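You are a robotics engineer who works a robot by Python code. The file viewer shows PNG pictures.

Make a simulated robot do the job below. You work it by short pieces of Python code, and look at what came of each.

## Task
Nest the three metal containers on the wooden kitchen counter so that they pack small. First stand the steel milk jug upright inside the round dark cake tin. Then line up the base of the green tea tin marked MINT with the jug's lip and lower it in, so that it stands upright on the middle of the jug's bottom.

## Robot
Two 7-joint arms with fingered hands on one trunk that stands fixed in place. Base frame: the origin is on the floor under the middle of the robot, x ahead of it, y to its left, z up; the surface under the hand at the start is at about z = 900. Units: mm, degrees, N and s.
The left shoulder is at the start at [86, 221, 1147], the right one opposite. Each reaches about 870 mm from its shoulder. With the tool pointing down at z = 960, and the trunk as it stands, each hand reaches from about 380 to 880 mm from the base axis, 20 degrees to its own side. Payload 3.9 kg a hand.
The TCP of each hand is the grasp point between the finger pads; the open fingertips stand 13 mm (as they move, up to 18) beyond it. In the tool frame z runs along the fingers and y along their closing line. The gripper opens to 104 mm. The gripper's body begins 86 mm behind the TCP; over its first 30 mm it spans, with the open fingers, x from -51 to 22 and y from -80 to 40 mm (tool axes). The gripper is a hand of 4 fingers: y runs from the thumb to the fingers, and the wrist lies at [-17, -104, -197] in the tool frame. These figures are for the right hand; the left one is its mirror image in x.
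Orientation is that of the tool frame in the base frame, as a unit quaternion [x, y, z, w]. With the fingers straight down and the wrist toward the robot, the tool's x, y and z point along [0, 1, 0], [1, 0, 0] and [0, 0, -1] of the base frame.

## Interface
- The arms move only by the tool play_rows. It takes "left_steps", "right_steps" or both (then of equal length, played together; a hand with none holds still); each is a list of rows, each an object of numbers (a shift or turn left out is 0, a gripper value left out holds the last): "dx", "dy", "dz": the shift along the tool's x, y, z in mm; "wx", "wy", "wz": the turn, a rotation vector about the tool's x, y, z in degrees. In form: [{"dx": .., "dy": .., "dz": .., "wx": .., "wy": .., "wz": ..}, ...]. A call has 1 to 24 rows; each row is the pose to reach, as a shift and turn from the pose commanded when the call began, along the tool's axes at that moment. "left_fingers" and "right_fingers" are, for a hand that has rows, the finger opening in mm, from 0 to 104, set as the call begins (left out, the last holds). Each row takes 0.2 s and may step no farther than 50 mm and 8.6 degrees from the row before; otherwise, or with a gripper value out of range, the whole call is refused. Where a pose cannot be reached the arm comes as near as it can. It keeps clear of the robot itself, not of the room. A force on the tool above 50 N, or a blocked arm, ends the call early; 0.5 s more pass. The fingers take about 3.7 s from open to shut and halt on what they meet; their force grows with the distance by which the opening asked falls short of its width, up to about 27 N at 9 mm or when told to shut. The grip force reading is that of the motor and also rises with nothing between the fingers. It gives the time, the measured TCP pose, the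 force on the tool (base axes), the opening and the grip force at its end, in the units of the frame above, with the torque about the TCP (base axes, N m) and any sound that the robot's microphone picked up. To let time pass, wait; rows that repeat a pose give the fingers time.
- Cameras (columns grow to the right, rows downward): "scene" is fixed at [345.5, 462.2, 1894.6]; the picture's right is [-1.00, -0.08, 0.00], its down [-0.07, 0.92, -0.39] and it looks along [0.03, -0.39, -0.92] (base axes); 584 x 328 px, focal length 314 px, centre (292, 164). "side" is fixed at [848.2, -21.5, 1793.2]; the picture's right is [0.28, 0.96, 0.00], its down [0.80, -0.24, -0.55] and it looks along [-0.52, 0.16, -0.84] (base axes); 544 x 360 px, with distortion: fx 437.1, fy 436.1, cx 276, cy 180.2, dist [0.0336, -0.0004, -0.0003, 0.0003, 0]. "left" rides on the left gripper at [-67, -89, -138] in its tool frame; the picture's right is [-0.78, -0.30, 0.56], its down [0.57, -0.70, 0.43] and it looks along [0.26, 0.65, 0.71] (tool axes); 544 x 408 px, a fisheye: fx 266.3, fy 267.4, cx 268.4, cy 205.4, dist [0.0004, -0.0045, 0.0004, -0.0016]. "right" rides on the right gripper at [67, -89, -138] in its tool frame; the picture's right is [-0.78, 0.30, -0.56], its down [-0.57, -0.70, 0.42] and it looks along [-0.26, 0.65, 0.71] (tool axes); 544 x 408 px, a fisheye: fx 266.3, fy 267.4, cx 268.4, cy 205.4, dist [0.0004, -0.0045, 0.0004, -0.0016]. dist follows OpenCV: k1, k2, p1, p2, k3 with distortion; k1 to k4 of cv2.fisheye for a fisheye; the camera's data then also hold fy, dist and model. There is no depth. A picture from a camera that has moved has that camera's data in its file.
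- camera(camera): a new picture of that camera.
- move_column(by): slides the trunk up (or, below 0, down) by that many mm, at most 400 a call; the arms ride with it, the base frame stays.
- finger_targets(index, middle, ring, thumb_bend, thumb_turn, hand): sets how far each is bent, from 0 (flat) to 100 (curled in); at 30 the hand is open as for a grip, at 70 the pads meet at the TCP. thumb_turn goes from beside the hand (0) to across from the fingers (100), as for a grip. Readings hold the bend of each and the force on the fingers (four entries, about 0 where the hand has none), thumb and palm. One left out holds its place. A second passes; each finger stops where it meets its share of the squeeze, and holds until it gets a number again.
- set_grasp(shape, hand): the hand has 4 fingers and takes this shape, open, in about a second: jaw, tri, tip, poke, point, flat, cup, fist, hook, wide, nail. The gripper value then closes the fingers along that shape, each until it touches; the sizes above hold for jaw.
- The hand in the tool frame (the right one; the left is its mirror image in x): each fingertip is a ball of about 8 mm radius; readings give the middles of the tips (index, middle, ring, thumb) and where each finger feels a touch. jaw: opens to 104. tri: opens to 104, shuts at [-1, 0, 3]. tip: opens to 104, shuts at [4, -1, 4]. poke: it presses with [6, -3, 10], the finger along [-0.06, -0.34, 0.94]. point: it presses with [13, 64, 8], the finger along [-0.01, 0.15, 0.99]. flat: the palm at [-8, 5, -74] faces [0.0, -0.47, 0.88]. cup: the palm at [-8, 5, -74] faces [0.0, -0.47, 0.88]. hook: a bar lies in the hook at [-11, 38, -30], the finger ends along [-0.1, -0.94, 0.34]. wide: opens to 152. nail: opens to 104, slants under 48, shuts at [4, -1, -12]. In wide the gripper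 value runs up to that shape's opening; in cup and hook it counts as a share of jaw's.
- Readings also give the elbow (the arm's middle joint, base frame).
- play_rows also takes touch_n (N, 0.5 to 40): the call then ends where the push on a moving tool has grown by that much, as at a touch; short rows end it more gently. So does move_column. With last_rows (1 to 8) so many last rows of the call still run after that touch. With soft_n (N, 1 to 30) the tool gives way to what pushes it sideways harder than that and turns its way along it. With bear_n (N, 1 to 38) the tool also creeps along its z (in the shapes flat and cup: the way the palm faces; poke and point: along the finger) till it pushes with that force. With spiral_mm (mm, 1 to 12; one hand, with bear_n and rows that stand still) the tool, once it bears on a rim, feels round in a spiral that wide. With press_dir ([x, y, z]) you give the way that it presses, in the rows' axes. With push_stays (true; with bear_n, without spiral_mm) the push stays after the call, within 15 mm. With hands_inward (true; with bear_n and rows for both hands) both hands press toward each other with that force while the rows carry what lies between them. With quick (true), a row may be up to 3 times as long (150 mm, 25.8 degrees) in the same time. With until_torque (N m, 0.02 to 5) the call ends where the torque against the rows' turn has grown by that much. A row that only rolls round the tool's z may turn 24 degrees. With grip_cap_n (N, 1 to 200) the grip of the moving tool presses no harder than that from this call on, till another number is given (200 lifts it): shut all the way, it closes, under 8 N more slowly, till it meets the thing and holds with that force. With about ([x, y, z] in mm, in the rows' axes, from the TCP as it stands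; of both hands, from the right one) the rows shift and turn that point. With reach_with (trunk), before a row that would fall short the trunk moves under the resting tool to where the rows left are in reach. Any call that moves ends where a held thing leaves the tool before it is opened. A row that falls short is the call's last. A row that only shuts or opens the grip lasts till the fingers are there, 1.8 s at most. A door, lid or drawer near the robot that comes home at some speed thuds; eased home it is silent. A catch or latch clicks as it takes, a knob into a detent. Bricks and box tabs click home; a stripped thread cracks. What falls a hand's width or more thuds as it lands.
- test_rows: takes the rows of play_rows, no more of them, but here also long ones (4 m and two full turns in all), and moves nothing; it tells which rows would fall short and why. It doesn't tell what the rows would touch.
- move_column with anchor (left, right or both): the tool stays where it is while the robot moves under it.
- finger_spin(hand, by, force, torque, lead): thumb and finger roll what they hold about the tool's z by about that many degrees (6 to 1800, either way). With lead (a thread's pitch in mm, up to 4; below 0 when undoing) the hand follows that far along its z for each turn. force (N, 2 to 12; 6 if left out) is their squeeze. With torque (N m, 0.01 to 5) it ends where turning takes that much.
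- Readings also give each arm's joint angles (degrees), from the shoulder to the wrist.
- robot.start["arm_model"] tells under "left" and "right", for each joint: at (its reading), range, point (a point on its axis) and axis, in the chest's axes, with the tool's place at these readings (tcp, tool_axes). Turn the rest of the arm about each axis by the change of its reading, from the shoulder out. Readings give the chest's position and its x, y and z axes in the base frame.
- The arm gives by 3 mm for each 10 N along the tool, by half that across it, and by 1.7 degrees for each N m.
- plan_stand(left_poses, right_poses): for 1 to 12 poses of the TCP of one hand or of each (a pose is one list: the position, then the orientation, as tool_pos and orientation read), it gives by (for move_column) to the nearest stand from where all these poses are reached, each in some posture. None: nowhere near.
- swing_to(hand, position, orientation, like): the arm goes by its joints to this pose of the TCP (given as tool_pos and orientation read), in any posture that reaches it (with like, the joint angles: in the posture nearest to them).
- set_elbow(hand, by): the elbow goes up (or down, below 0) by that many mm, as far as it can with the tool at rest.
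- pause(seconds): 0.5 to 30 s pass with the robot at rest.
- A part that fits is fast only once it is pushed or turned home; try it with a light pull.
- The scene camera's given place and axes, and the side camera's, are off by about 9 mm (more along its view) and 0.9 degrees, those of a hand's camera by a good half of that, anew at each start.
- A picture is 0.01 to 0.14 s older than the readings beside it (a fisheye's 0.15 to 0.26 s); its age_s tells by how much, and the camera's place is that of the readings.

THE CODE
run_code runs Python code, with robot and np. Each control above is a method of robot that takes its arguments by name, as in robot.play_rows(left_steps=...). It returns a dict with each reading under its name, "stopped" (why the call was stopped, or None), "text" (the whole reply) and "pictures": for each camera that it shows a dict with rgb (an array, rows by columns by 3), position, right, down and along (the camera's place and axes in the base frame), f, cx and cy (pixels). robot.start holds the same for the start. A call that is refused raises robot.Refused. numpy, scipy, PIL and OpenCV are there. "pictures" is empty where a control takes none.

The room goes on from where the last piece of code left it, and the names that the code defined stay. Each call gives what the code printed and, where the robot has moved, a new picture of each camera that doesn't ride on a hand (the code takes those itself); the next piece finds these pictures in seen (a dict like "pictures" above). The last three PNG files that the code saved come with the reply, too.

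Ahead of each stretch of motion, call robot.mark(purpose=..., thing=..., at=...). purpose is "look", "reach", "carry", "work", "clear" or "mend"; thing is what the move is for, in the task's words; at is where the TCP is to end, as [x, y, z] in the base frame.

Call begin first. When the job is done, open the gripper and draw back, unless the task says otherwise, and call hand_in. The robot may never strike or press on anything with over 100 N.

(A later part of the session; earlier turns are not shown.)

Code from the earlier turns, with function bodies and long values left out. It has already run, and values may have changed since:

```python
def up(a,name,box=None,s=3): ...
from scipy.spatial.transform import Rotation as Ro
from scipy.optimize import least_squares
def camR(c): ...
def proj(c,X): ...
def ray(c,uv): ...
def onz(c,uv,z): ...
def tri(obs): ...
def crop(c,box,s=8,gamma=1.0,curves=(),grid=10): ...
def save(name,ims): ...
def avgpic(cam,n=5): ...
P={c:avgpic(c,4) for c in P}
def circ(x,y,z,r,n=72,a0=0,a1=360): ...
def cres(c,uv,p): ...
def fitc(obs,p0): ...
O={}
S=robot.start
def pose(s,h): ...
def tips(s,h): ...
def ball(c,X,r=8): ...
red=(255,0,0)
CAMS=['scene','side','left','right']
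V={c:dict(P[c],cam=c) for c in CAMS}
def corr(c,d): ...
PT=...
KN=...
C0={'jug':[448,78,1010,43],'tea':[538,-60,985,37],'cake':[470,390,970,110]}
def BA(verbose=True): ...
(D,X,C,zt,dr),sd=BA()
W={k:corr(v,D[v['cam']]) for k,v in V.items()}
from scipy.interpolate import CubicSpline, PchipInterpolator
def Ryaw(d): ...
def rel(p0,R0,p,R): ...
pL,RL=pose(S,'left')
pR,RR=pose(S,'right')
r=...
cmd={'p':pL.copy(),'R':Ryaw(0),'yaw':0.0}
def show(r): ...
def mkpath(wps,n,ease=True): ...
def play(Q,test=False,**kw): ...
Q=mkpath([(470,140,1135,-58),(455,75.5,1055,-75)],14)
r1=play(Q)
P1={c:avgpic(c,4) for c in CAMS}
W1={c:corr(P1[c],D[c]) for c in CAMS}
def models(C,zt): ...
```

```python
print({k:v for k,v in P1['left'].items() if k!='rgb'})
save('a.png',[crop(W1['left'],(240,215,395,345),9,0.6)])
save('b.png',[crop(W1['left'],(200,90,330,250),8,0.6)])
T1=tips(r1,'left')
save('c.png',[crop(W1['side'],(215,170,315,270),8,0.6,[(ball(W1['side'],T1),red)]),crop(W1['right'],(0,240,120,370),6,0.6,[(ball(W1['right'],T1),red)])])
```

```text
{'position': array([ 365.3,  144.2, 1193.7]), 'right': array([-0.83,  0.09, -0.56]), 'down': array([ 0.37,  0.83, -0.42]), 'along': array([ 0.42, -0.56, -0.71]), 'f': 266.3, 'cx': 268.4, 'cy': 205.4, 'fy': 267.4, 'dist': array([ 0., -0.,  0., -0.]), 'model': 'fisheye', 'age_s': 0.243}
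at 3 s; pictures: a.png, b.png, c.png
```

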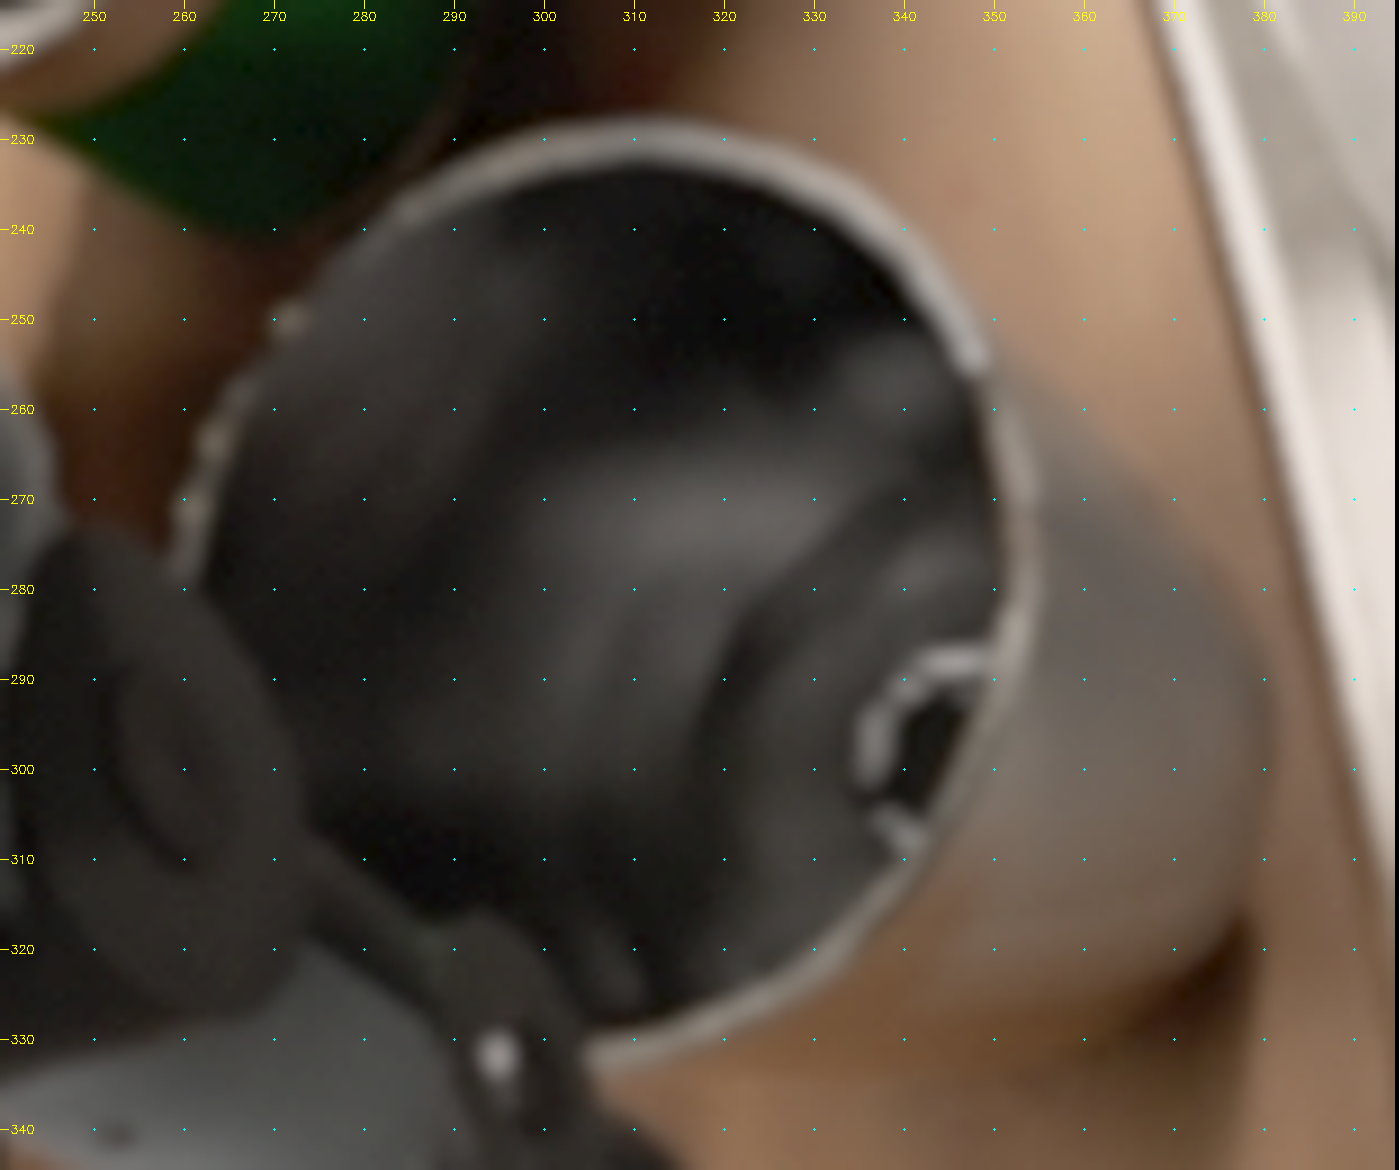

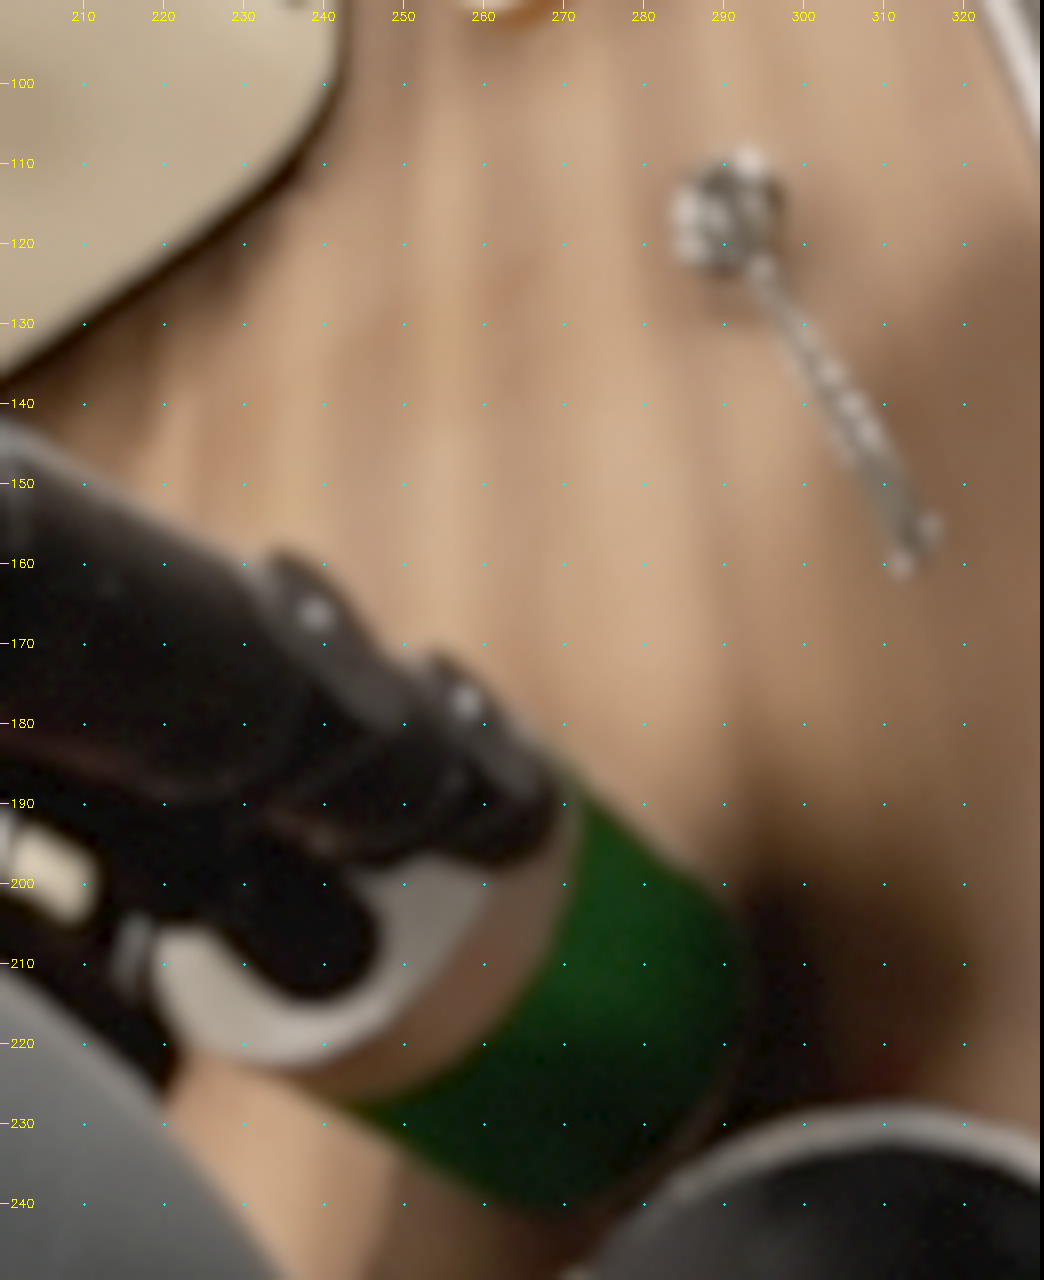

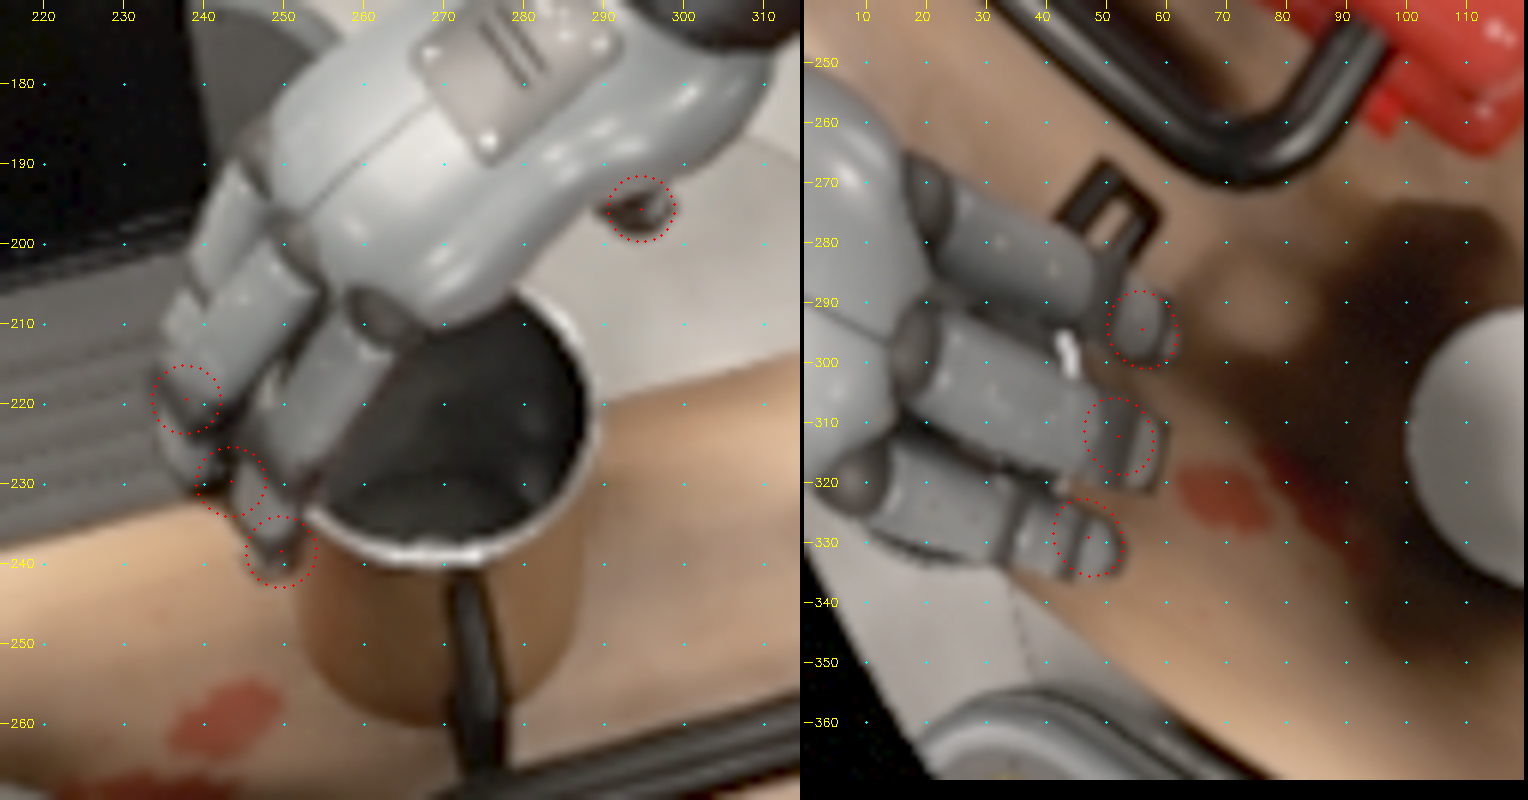

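```python
from scipy.ndimage import map_coordinates, gaussian_filter1d
def edgepts(c,p,mode,n=48,w=4,thr=10,a0=0,a1=360,img=None,mask=None):
    g=c['rgb'].astype(float).mean(2) if img is None else img
    A=proj(c,circ(*p,n=n,a0=a0,a1=a1)); B=proj(c,circ(*p,n=n,a0=a0+0.5,a1=a1+0.5)); Cc=proj(c,circ(*p[:3],p[3]+1,n=n,a0=a0,a1=a1))
    out=[]; s=np.arange(-w,w+.01,.1)
    for a,b,o in zip(A,B,Cc):
        t=(b-a)/np.linalg.norm(b-a); nn=np.array([t[1],-t[0]]); nn*=np.sign(nn@(o-a))
        L=a+np.outer(s,nn)
        if L.min()<0 or L[:,0].max()>g.shape[1]-1 or L[:,1].max()>g.shape[0]-1: continue
        if mask is not None and not mask(a): continue
        v=gaussian_filter1d(map_coordinates(g,[L[:,1],L[:,0]],order=3),4,mode='nearest')
        if mode=='ridge':
            i=v.argmax(); q=v[i]-max(v[:i+1].min(),v[i:].min())
        else:
            dv=np.gradient(v)*10; dv={'fall':-dv,'rise':dv,'any':abs(dv)}[mode]; i=dv.argmax(); q=dv[i]
        if q>thr and 4<i<len(s)-5: out.append(L[i])
    return np.array(out)
V['left1']=dict(P1['left'],cam='left'); W['left1']=W1['left']
pj=C['jug'].copy(); pj[3]=40.5
O['jug']={'side':edgepts(W['side'],pj,'ridge',24,3,8),'right':edgepts(W['right'],pj,'ridge',24,4,10),'left':edgepts(W['left'],pj,'ridge',24,4,10),
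 'left1':edgepts(W['left1'],pj,'ridge',36,5,6,mask=lambda a:not(a[0]<304 and a[1]>279)),
 'scene':edgepts(W['scene'],pj,'ridge',24,2,25,mask=lambda a:a[1]<168)}
O['tea']={'side':edgepts(W['side'],C['tea'],'fall',20,3,10),'right':edgepts(W['right'],C['tea'],'fall',20,3,10),'left':edgepts(W['left'],C['tea'],'fall',20,3,8),'scene':edgepts(W['scene'],C['tea'],'fall',12,2,15),
 'left1':np.array([(218.7,211),(223,219.5),(234,222.7),(246,219.3),(254.5,211),(260.5,202)])}
print({k:{c:len(v) for c,v in O[k].items()} for k in('jug','tea')})
C0['jug'][3]=40.5
O['jugb']['left1']=[(381.5,296),(377.5,315),(368,324)]
O['teab']={'left1':[(294,215),(290,227),(283,236.5),(276,241.5)]}
PT['spoon']['left1']=(290.5,117); PT['spend']['left1']=(314.8,159); PT['estop']['left1']=(495.5,303.3)
KN+= [('side',T1[3],(294.5,195),1.5),('side',T1[2],(249,237.5),1.5),('right',T1[0],(48,330),1.5),('right',T1[2],(56,294.5),1.5)]
(D,X,C,zt,dr),sd=BA()
print(D,X,C,zt,dr,sd[2],sep='\n')
W={k:corr(v,D[v['cam']]) for k,v in V.items()}
for k in('jug','tea'):
    for c,v in O[k].items():
        z=C[k][2]
        r=least_squares(lambda p:cres(W[c],np.array(v),np.array([p[0],p[1],z,p[2]])),C[k][[0,1,3]]); print(k,c,r.x.round(1),r.fun.std().round(2))
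```

```text
{'jug': {'side': 18, 'right': 13, 'left': 11, 'left1': 23, 'scene': 10}, 'tea': {'side': 20, 'right': 20, 'left': 7, 'scene': 12, 'left1': 6}}
('prior', 'left') [-0.1  2.3  1.2 -0.  -0.2  2.2]
('cake', 'left') [-0.3 -0.8 -0.1 -0.9 -2.2  0.7 -2.  -1. ]
{'scene': array([ 0.05,  0.83, -0.02, -4.67, -2.44,  3.94]), 'side': array([ 0.48, -0.2 ,  0.36, -6.71,  1.09,  9.04]), 'left': array([-0.03,  0.74,  0.38, -0.1 , -0.48, 10.5 ]), 'right': array([ 0.32,  0.06,  0.24, -2.24,  0.98, -0.51])}
{'d1': array([658.63, 451.89, 918.42]), 'd2': array([659.05, 389.69, 916.93]), 'd3': array([633.53, 388.98, 916.75]), 'd4': array([632.53, 452.94, 916.43]), 'T': array([646.01, 365.43, 918.48]), 'logo': array([ 720.53,  140.07, 1019.22]), 'logo2': array([821.66, 422.18, 917.42]), 'spoon': array([ 479.08, -249.37,  905.35]), 'spend': array([ 457.06, -133.69,  898.93]), 'stain': array([476.34,  11.82, 900.86]), 'sw': array([ 623.49, -199.01,  937.97]), 'knob': array([ 717.99, -128.71, 1143.74]), 'estop': array([146.4 , 119.03, 248.37])}
{'jug': array([ 455.04,   75.95, 1007.96,   40.91]), 'tea': array([541.33, -62.94, 973.19,  36.99]), 'cake': array([491.  , 390.09, 974.55, 105.19])}
900.8749012598778
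{'teab': np.float64(0.5192069002105986), 'jugb': np.float64(-0.7572759972336564), 'cakeb': np.float64(-3.8574542544093013)}
{'jug': array([0.49, 0.5 , 1.28, 0.16]), 'tea': array([0.76, 0.77, 1.39, 0.18]), 'cake': array([0.73, 0.86, 2.16, 0.47])}
jug side [454.7  76.3  41.2] 0.19
jug right [454.9  76.   41.2] 0.17
jug left [454.7  75.8  41.2] 0.09
jug left1 [454.9  75.9  40.8] 0.25
jug scene [454.4  76.3  41.5] 0.13
tea side [541.2 -63.1  36.8] 0.11
tea right [541.4 -62.9  37. ] 0.24
tea left [540.9 -63.4  37.4] 0.15
tea scene [542.5 -63.3  36.3] 0.22
tea left1 [540.7 -64.5  38.6] 0.34
at 3 s; pictures: none, as the robot has not moved
```

```python
robot.mark(purpose='reach',thing='steel milk jug',at=[456,76.5,994])
r2=play(mkpath([(456,76.5,994,-75)],7),touch_n=6)
P2={c:avgpic(c,2) for c in CAMS}; W2={c:corr(P2[c],D[c]) for c in CAMS}
save('a.png',[crop(W2['left'],(150,120,420,400),4,0.6,models(C,zt)[:1],grid=20)])
save('b.png',[crop(W2['side'],(215,170,315,270),8,0.6,models(C,zt)[:1]),crop(W2['right'],(0,240,120,370),6,0.6,models(C,zt)[:1])])
```

```text
stopped None t 6.1
   left_tool_pos [455.8, 76.5, 995.2]
   left_orientation [0.992, 0.13, 0.0, 0.0]
   left_wrist_force [0.5, -0.2, 0.3]
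   left_wrist_torque [-0.02, 0.01, 0.0]
   left_grip_width 103.7
   left_gripper_force 0.1
   left_shape jaw
   left_bend [30.0, 30.0, 30.0, 30.0, 98.0]
   left_finger forces [0.0, 0.0, 0.0, 0.0, 0.0, 0.1]
   left_fingertips [[-11.9, 58.7, 2.5], [11.5, 59.7, 4.2], [35.0, 59.4, -0.2], [0.3, -60.1, 0.9]]
   left_joint angles [38.5, 55.3, -22.9, 132.2, 86.3, -81.7, -5.4]
   left_elbow [250.5, 433.7, 1036.3]
   left joints allow a turn about the tool's z of [180.0, -150.0]
   chest position [0.6, 0.4, 1139.5]
at 6 s; pictures: scene, side, a.png, b.png
```

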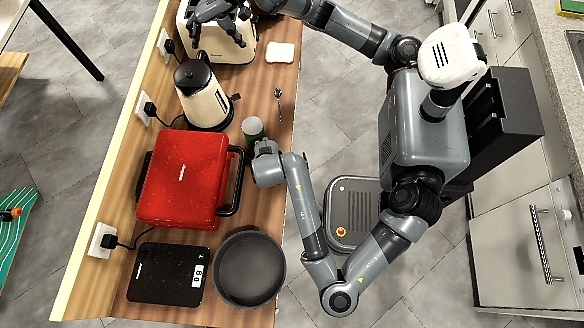

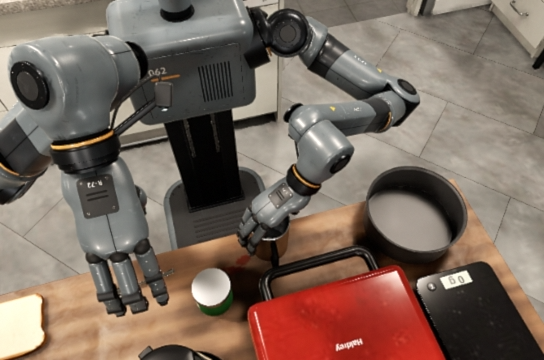

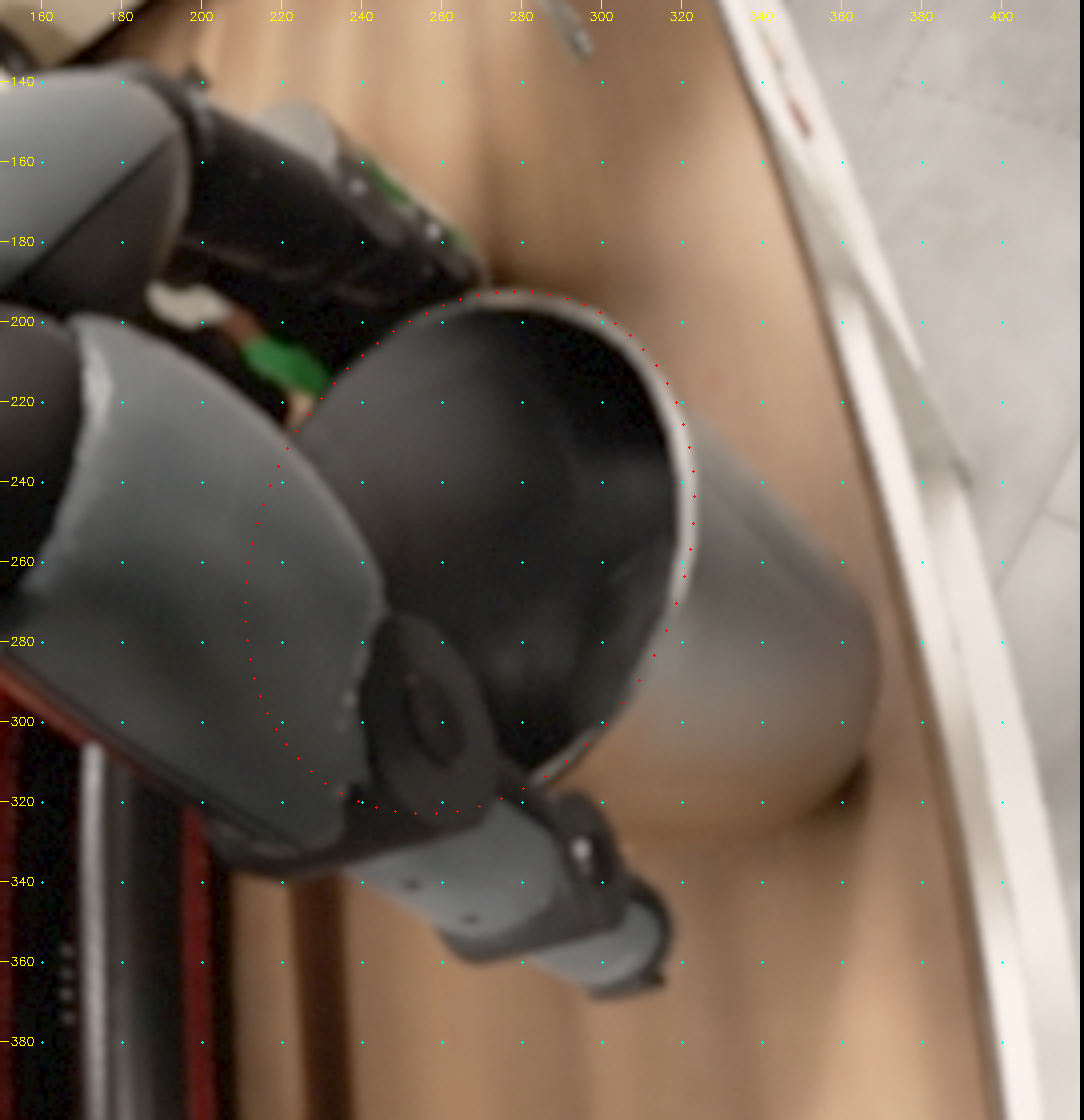

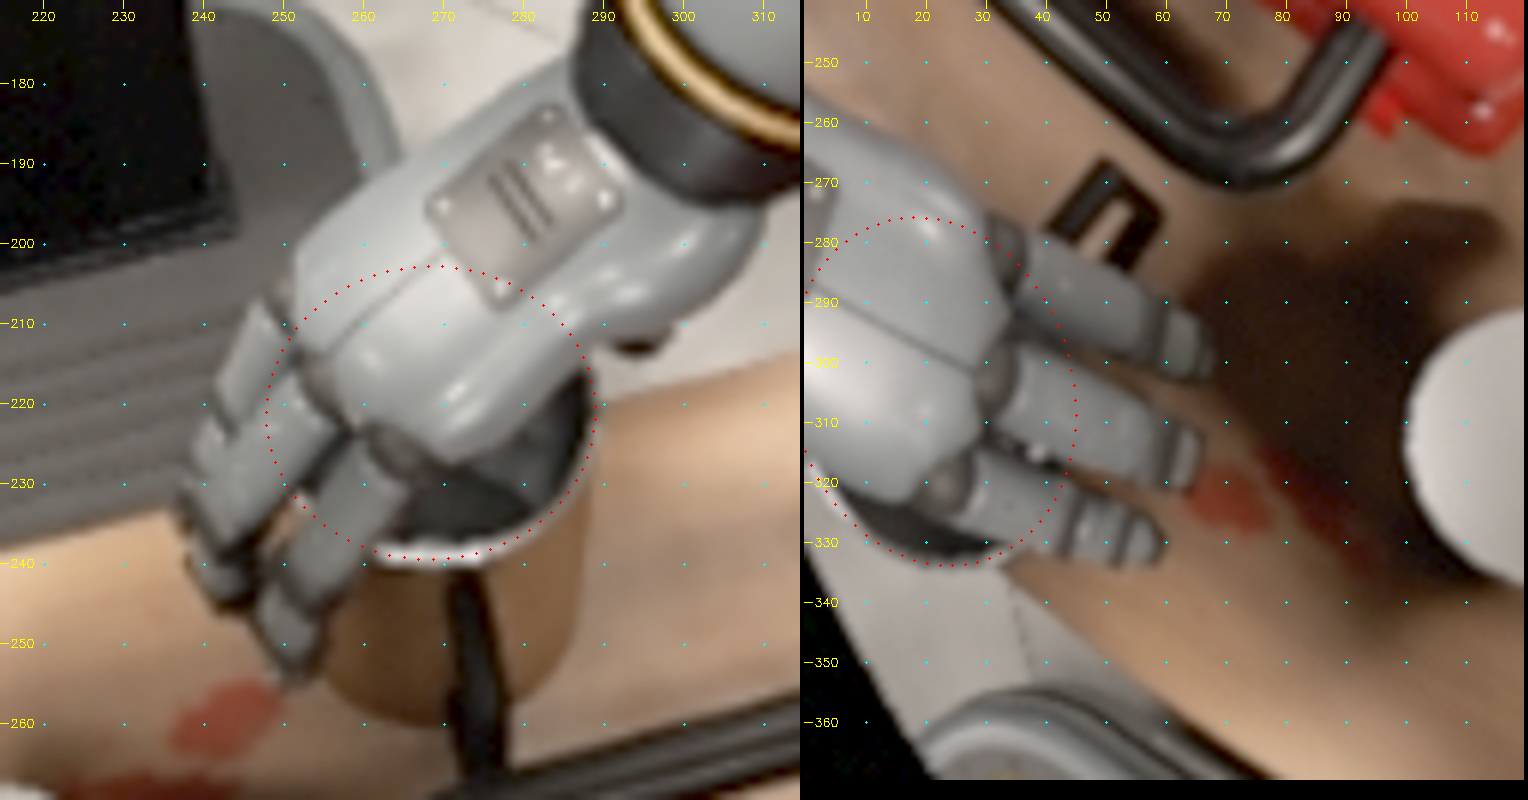

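```python
def hold(n): return [[*cmd['p'],cmd['yaw']]]*n
r3=play(hold(3),left_fingers=72,grip_cap_n=15)
P3={c:avgpic(c,2) for c in CAMS}; W3={c:corr(P3[c],D[c]) for c in CAMS}
save('a.png',[crop(W3['left'],(150,120,420,400),4,0.6,models(C,zt)[:1]+models(C,zt)[4:],grid=20)])
```

```text
stopped None t 7.5
   left_tool_pos [455.8, 76.7, 995.3]
   left_orientation [0.992, 0.13, 0.0, 0.0]
   left_wrist_force [-0.3, 1.2, 1.0]
   left_mean force [-0.14, 0.25, 0.24]
   left_wrist_torque [-0.01, -0.02, 0.01]
   left_grip_width 81.8
   left_gripper_force 14.7
   left_shape jaw
   left_bend [40.0, 40.0, 44.0, 38.0, 99.0]
   left_finger forces [8.6, 4.5, 0.0, 0.0, 14.1, 0.1]
   left_fingertips [[-11.0, 46.8, 4.3], [10.7, 47.0, 3.8], [33.3, 41.9, 0.5], [-0.1, -45.7, 4.4]]
   left_touch [[-9.2, 40.8, 4.0], [10.6, 40.9, 4.3], None, [0.0, -40.2, -15.0]]
   left_joint angles [38.5, 55.3, -22.8, 132.2, 86.3, -81.8, -5.4]
   left_elbow [250.5, 433.7, 1036.3]
   left joints allow a turn about the tool's z of [180.0, -150.0]
   chest position [0.5, 0.4, 1139.5]
at 7 s; pictures: scene, side, a.png
```

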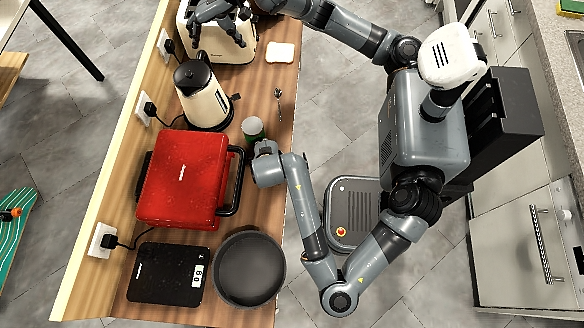

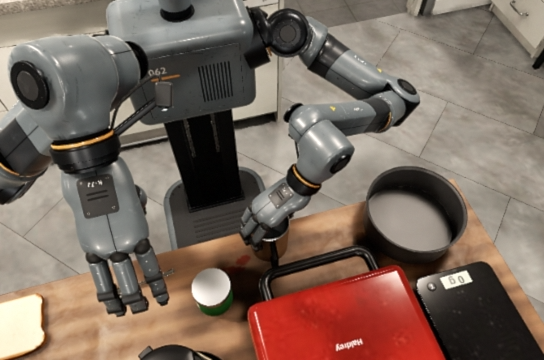

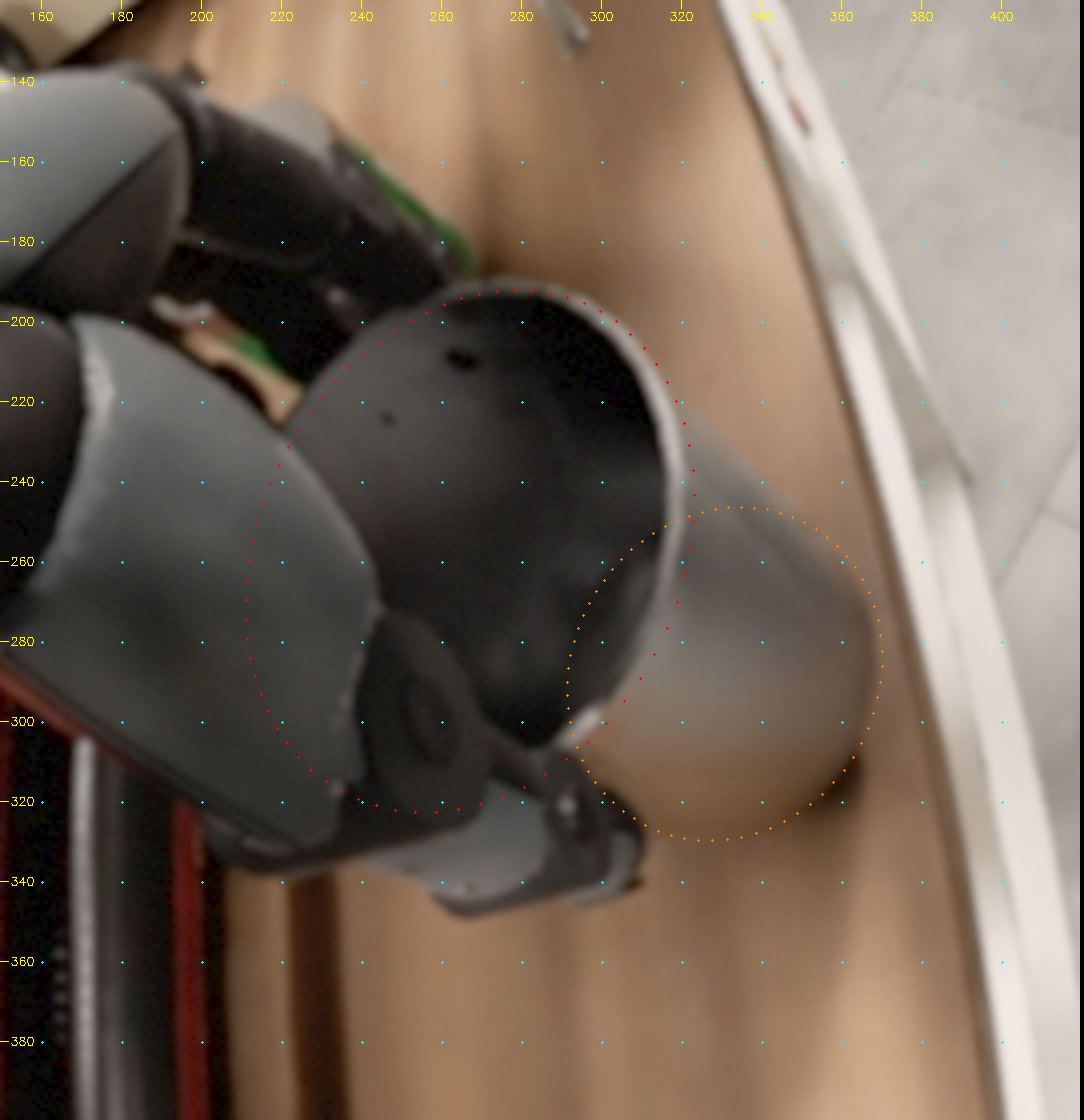

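```python
robot.mark(purpose='carry',thing='steel milk jug',at=[491,390,997])
r4=play(mkpath([(456,76.5,1040,-75)],5))
P4={c:avgpic(c,2) for c in CAMS}; W4={c:corr(P4[c],D[c]) for c in CAMS}
sh=np.array(r4['left_tool_pos'])-r2['left_tool_pos']
m=[(a+sh,c) for a,c in models(C,zt)[:1]+models(C,zt)[4:]]
save('a.png',[crop(W4['left'],(150,120,420,400),4,0.6,m,grid=20)])
save('b.png',[crop(W4['side'],(215,170,315,270),8,0.6,m),crop(W4['right'],(0,240,120,370),6,0.6,m)])
```

```text
stopped None t 8.9
   left_tool_pos [456.3, 77.1, 1042.7]
   left_orientation [0.992, 0.13, -0.001, 0.0]
   left_wrist_force [0.7, -0.9, -1.7]
   left_wrist_torque [0.02, 0.01, -0.01]
   left_grip_width 81.9
   left_gripper_force 14.9
   left_shape jaw
   left_bend [40.0, 40.0, 44.0, 38.0, 99.0]
   left_finger forces [8.8, 4.5, 0.0, 0.0, 13.4, 0.1]
   left_fingertips [[-11.0, 46.8, 4.3], [10.7, 47.0, 3.8], [33.3, 41.9, 0.5], [-0.1, -45.7, 4.4]]
   left_touch [[-9.4, 41.0, 4.6], [11.4, 40.7, 4.1], None, [0.0, -39.2, -13.8]]
   left_joint angles [44.6, 55.1, -19.7, 130.5, 91.8, -85.9, -2.6]
   left_elbow [268.1, 425.9, 1057.4]
   left joints allow a turn about the tool's z of [180.0, -160.0]
   chest position [1.0, 0.3, 1139.5]
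at 9 s; pictures: scene, side, a.png, b.png
```

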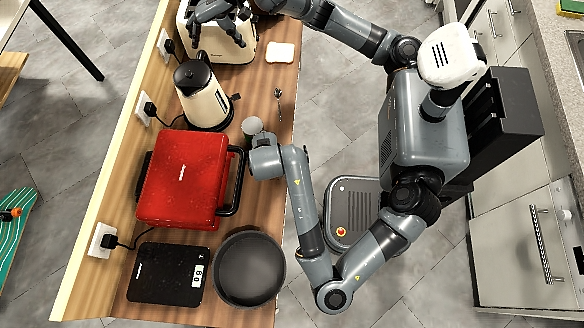

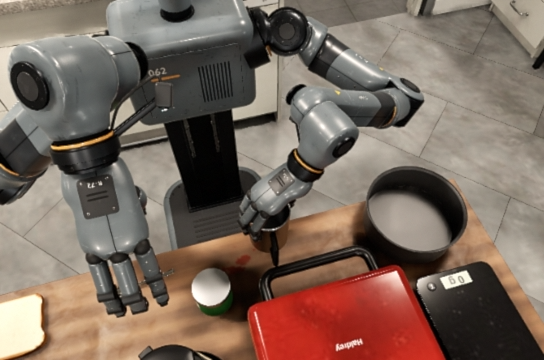

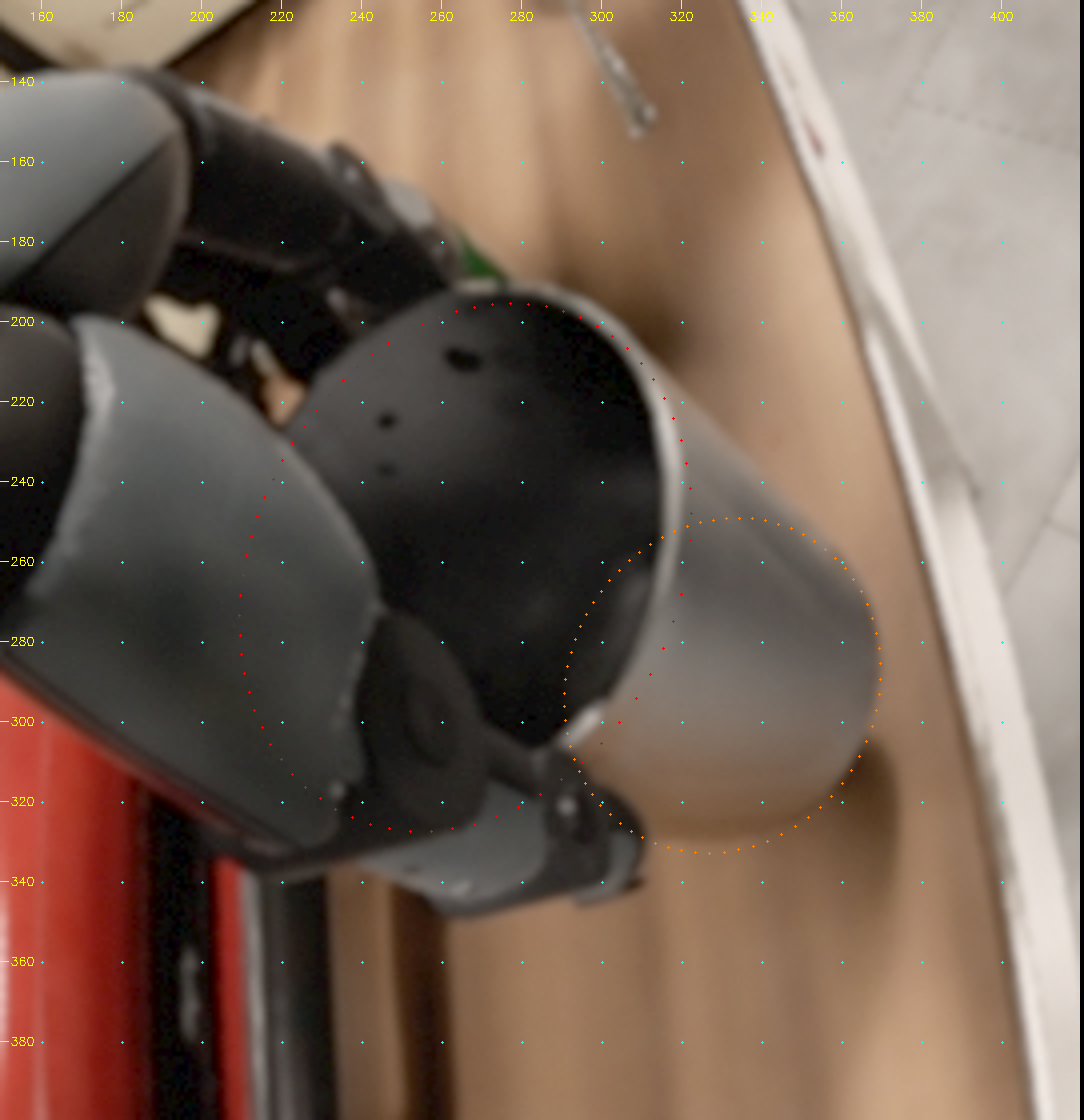

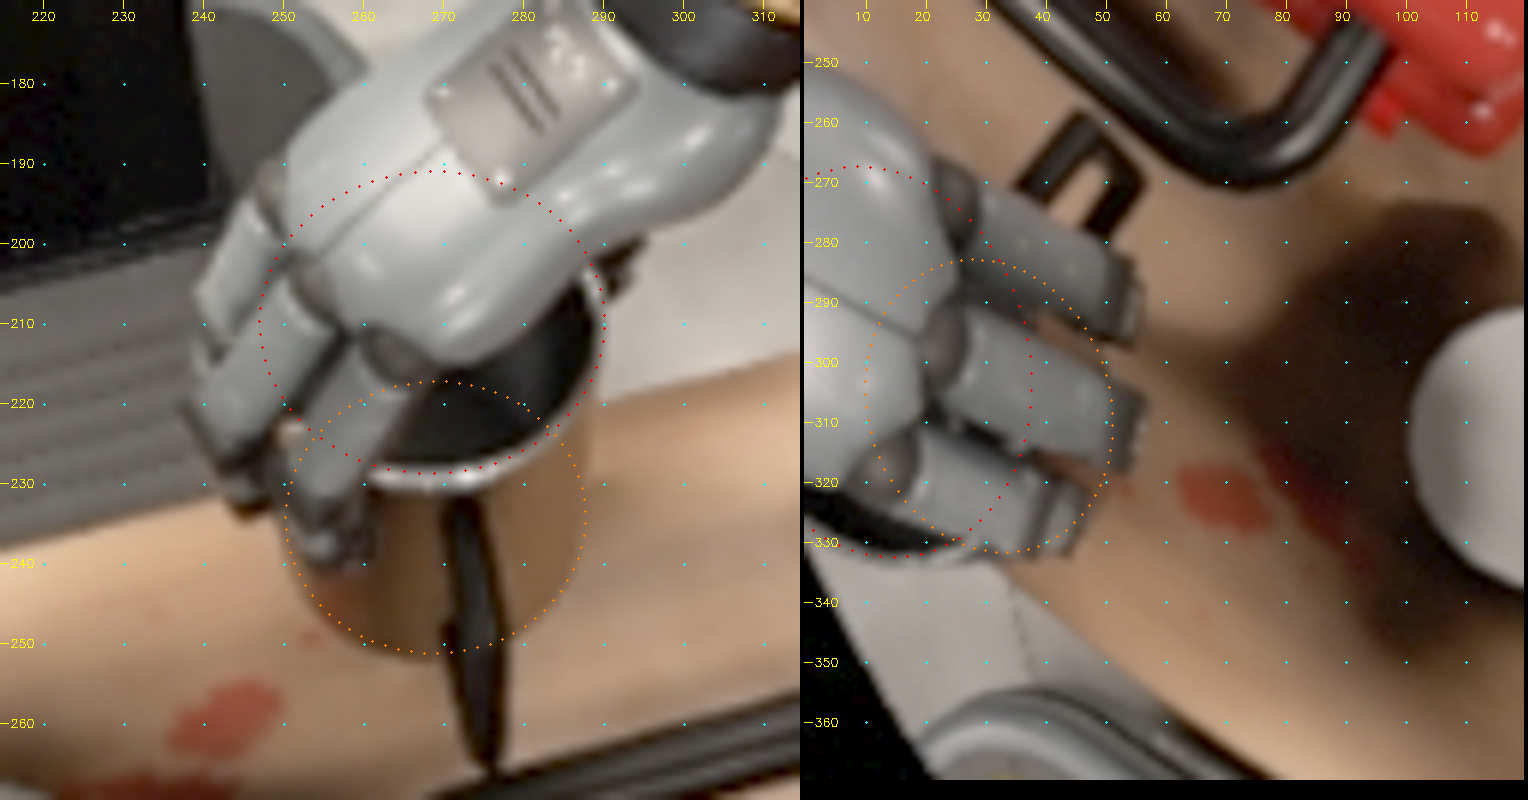

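```python
Q=mkpath([(458,110,1088,-73),(470,230,1106,-60),(487,360,1100,-47),(491,390,1070,-45),(491,390,1012,-45)],20); print(Q)
r5=play(Q)
P5={c:avgpic(c,2) for c in CAMS}; W5={c:corr(P5[c],D[c]) for c in CAMS}
save('a.png',[crop(W5['left'],(100,80,500,408),3,0.6,models(C,zt),grid=20)])
save('b.png',[crop(W5['side'],(350,130,490,275),7,0.6,models(C,zt))])
```

```text
[[ 456.14   80.23 1048.42  -74.87]
 [ 456.44   86.1  1060.4   -74.59]
 [ 456.96   94.56 1074.28  -74.07]
 [ 457.73  106.11 1086.01  -73.27]
 [ 458.89  121.73 1091.95  -72.04]
 [ 460.77  142.78 1097.16  -69.91]
 [ 463.33  168.57 1101.57  -66.99]
 [ 466.38  197.34 1104.68  -63.63]
 [ 469.61  226.55 1105.98  -60.36]
 [ 473.04  255.51 1105.82  -57.3 ]
 [ 476.91  285.49 1105.12  -54.11]
 [ 480.81  314.45 1103.86  -51.12]
 [ 484.37  340.5  1102.03  -48.63]
 [ 487.31  362.37 1099.51  -46.82]
 [ 490.12  383.38 1084.37  -45.42]
 [ 491.    390.   1065.85  -45.  ]
 [ 491.    390.   1049.24  -45.  ]
 [ 491.    390.   1033.99  -45.  ]
 [ 491.    390.   1021.28  -45.  ]
 [ 491.    390.   1012.    -45.  ]]
stopped None t 13.2
   left_tool_pos [491.7, 390.3, 1012.1]
   left_orientation [0.925, 0.38, -0.001, 0.0]
   left_wrist_force [-0.5, 0.5, -2.1]
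   left_wrist_torque [-0.01, 0.05, 0.0]
   left_grip_width 81.9
   left_gripper_force 15.1
   left_shape jaw
   left_bend [40.0, 40.0, 44.0, 38.0, 99.0]
   left_finger forces [8.7, 4.6, 0.1, 0.1, 13.3, 0.1]
   left_fingertips [[-11.0, 46.8, 4.3], [10.7, 47.0, 3.8], [33.3, 41.9, 0.5], [-0.1, -45.7, 4.4]]
   left_touch [[-8.7, 41.4, 4.2], [10.9, 40.9, 3.7], None, [0.3, -39.9, -13.7]]
   left_joint angles [7.7, 64.5, 21.4, 114.5, 91.2, -91.7, -21.0]
   left_elbow [125.0, 488.0, 1031.3]
   left joints allow a turn about the tool's z of [160.0, -180.0]
   chest position [0.9, 0.7, 1139.5]
at 13 s; pictures: scene, side, a.png, b.png
```

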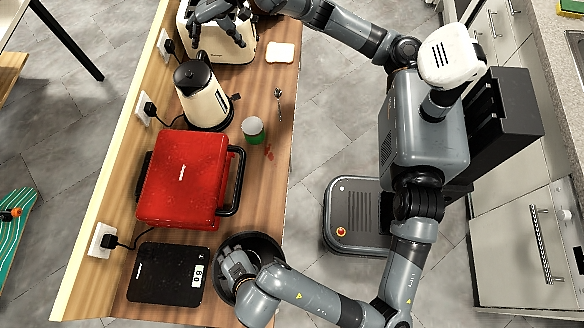

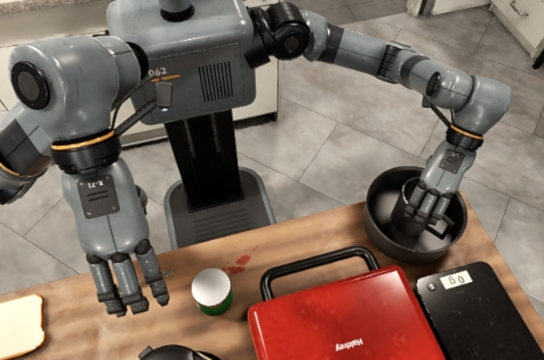

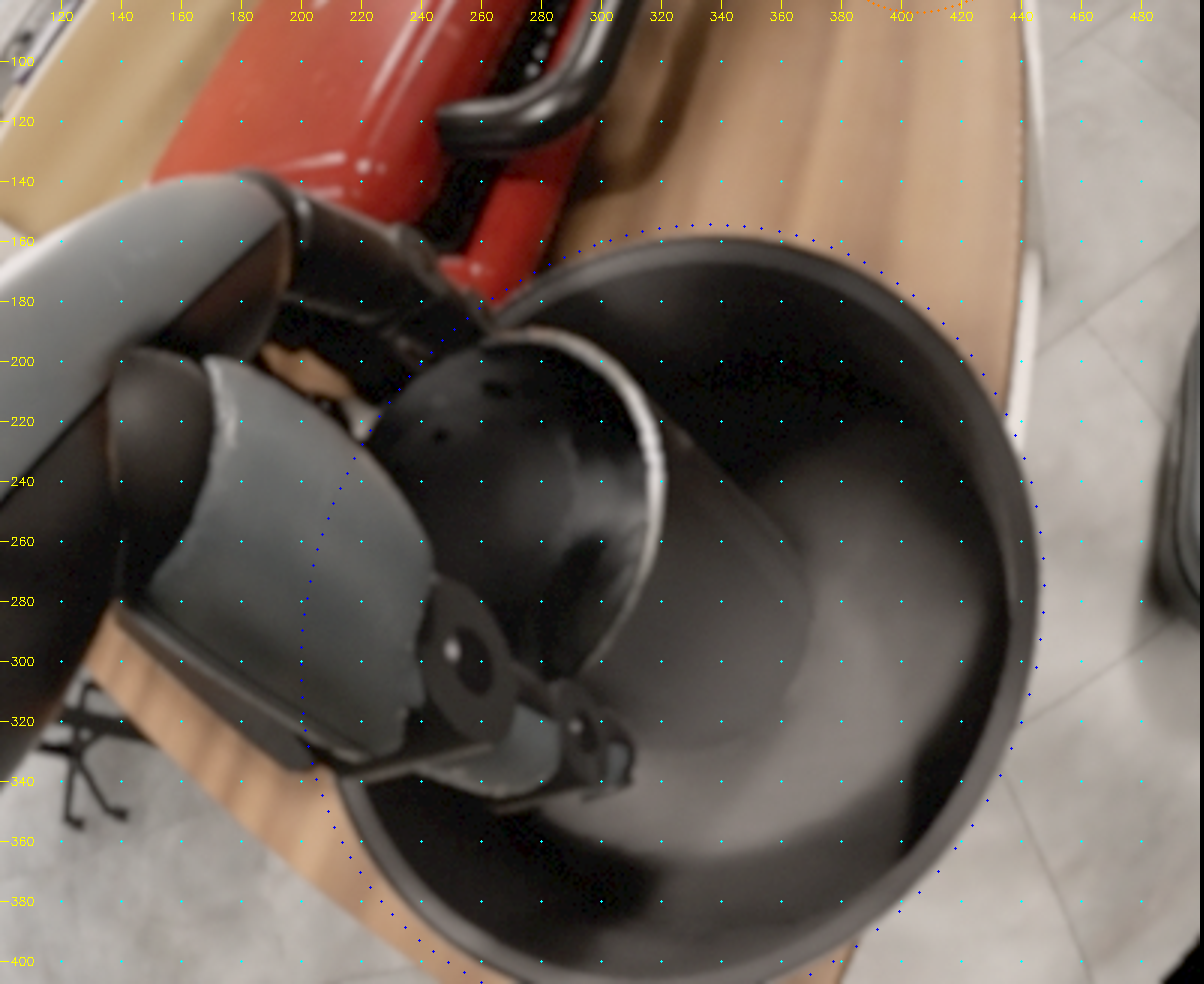

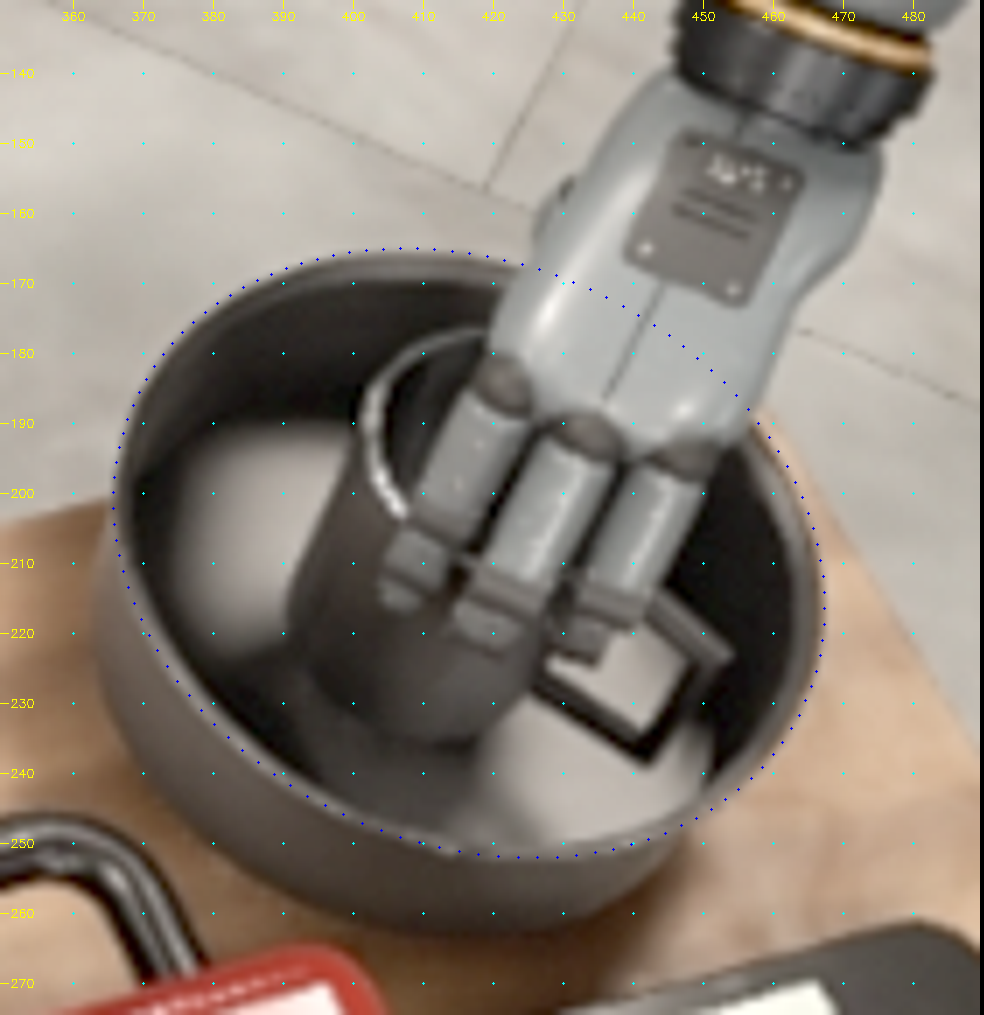

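```python
r6=play(mkpath([(491,390,992,-45)],10,ease=False),touch_n=3)
print(r6['text'][:400])
```

```text
stopped stopped in row 9 (left hand): the force on the tool changed by as much as was asked; the commanded pose now lies on the row's line, as far along as the tool got t 15.5
   left_tool_pos [490.5, 390.5, 1000.6]
   left_orientation [0.925, 0.38, -0.001, 0.0]
   left_wrist_force [-0.1, -1.0, -1.8]
   left_wrist_torque [-0.02, 0.02, -0.04]
   left_grip_width 79.2
   left_gripper_force 15.0
   left_shape jaw
   left_bend [41.0, 40.0, 44.0, 39.0, 99.0]
   left_finger forces [8.4, 4.0, 0.1, 0.1, 12.2, 0.1]
   left_fingertips [[-11.0, 46.8, 4.3], [10.9, 45.7, 3.9], [33.3, 41.9, 0.5], [0.0, -46.0, 3.5]]
   left_touch [[-8.8, 40.9, 4.5], [11.3, 41.5, 3.6], None, [0.8, -39.9, 1.3]]
   left_joint angles [6.4, 63.5, 20.8, 114.8, 90.1, -90.5, -21.9]
   left_elbow [123.4, 483.6, 1026.4]
   left joints allow a turn about the tool's z of [160.0, -170.0]
   chest position [0.6, 0.4, 1139.5]
   stopped in row 9 (left hand) the force on the tool changed by as much as was asked; the commanded pose now lies on the row's line, as far along as the tool got
time_s: 15.5
left_tool_pos: [490.5, 390.5, 1000.6]
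left_orientation: [0.925, 0.38, -0.001, 0.0]
left_wrist_force: [-0.1, -1.0, -1.8]
left_wrist_torque: [-0.02, 0.02, -0.04]
left_grip_width: 79.2
left_gripper_force: 15.0
left_shape: jaw
left_bend: [41.0, 40.0, 44.0, 39.0, 99.0]
left_finger forces: [8.4, 4.0, 0.1, 0.1, 12.2, 0.1]
left_fingertips: [[-11.0, 46.8, 4.3], [10.9, 45.7, 3.9], [33.3, 41.9,
at 15 s; pictures: scene, side
```

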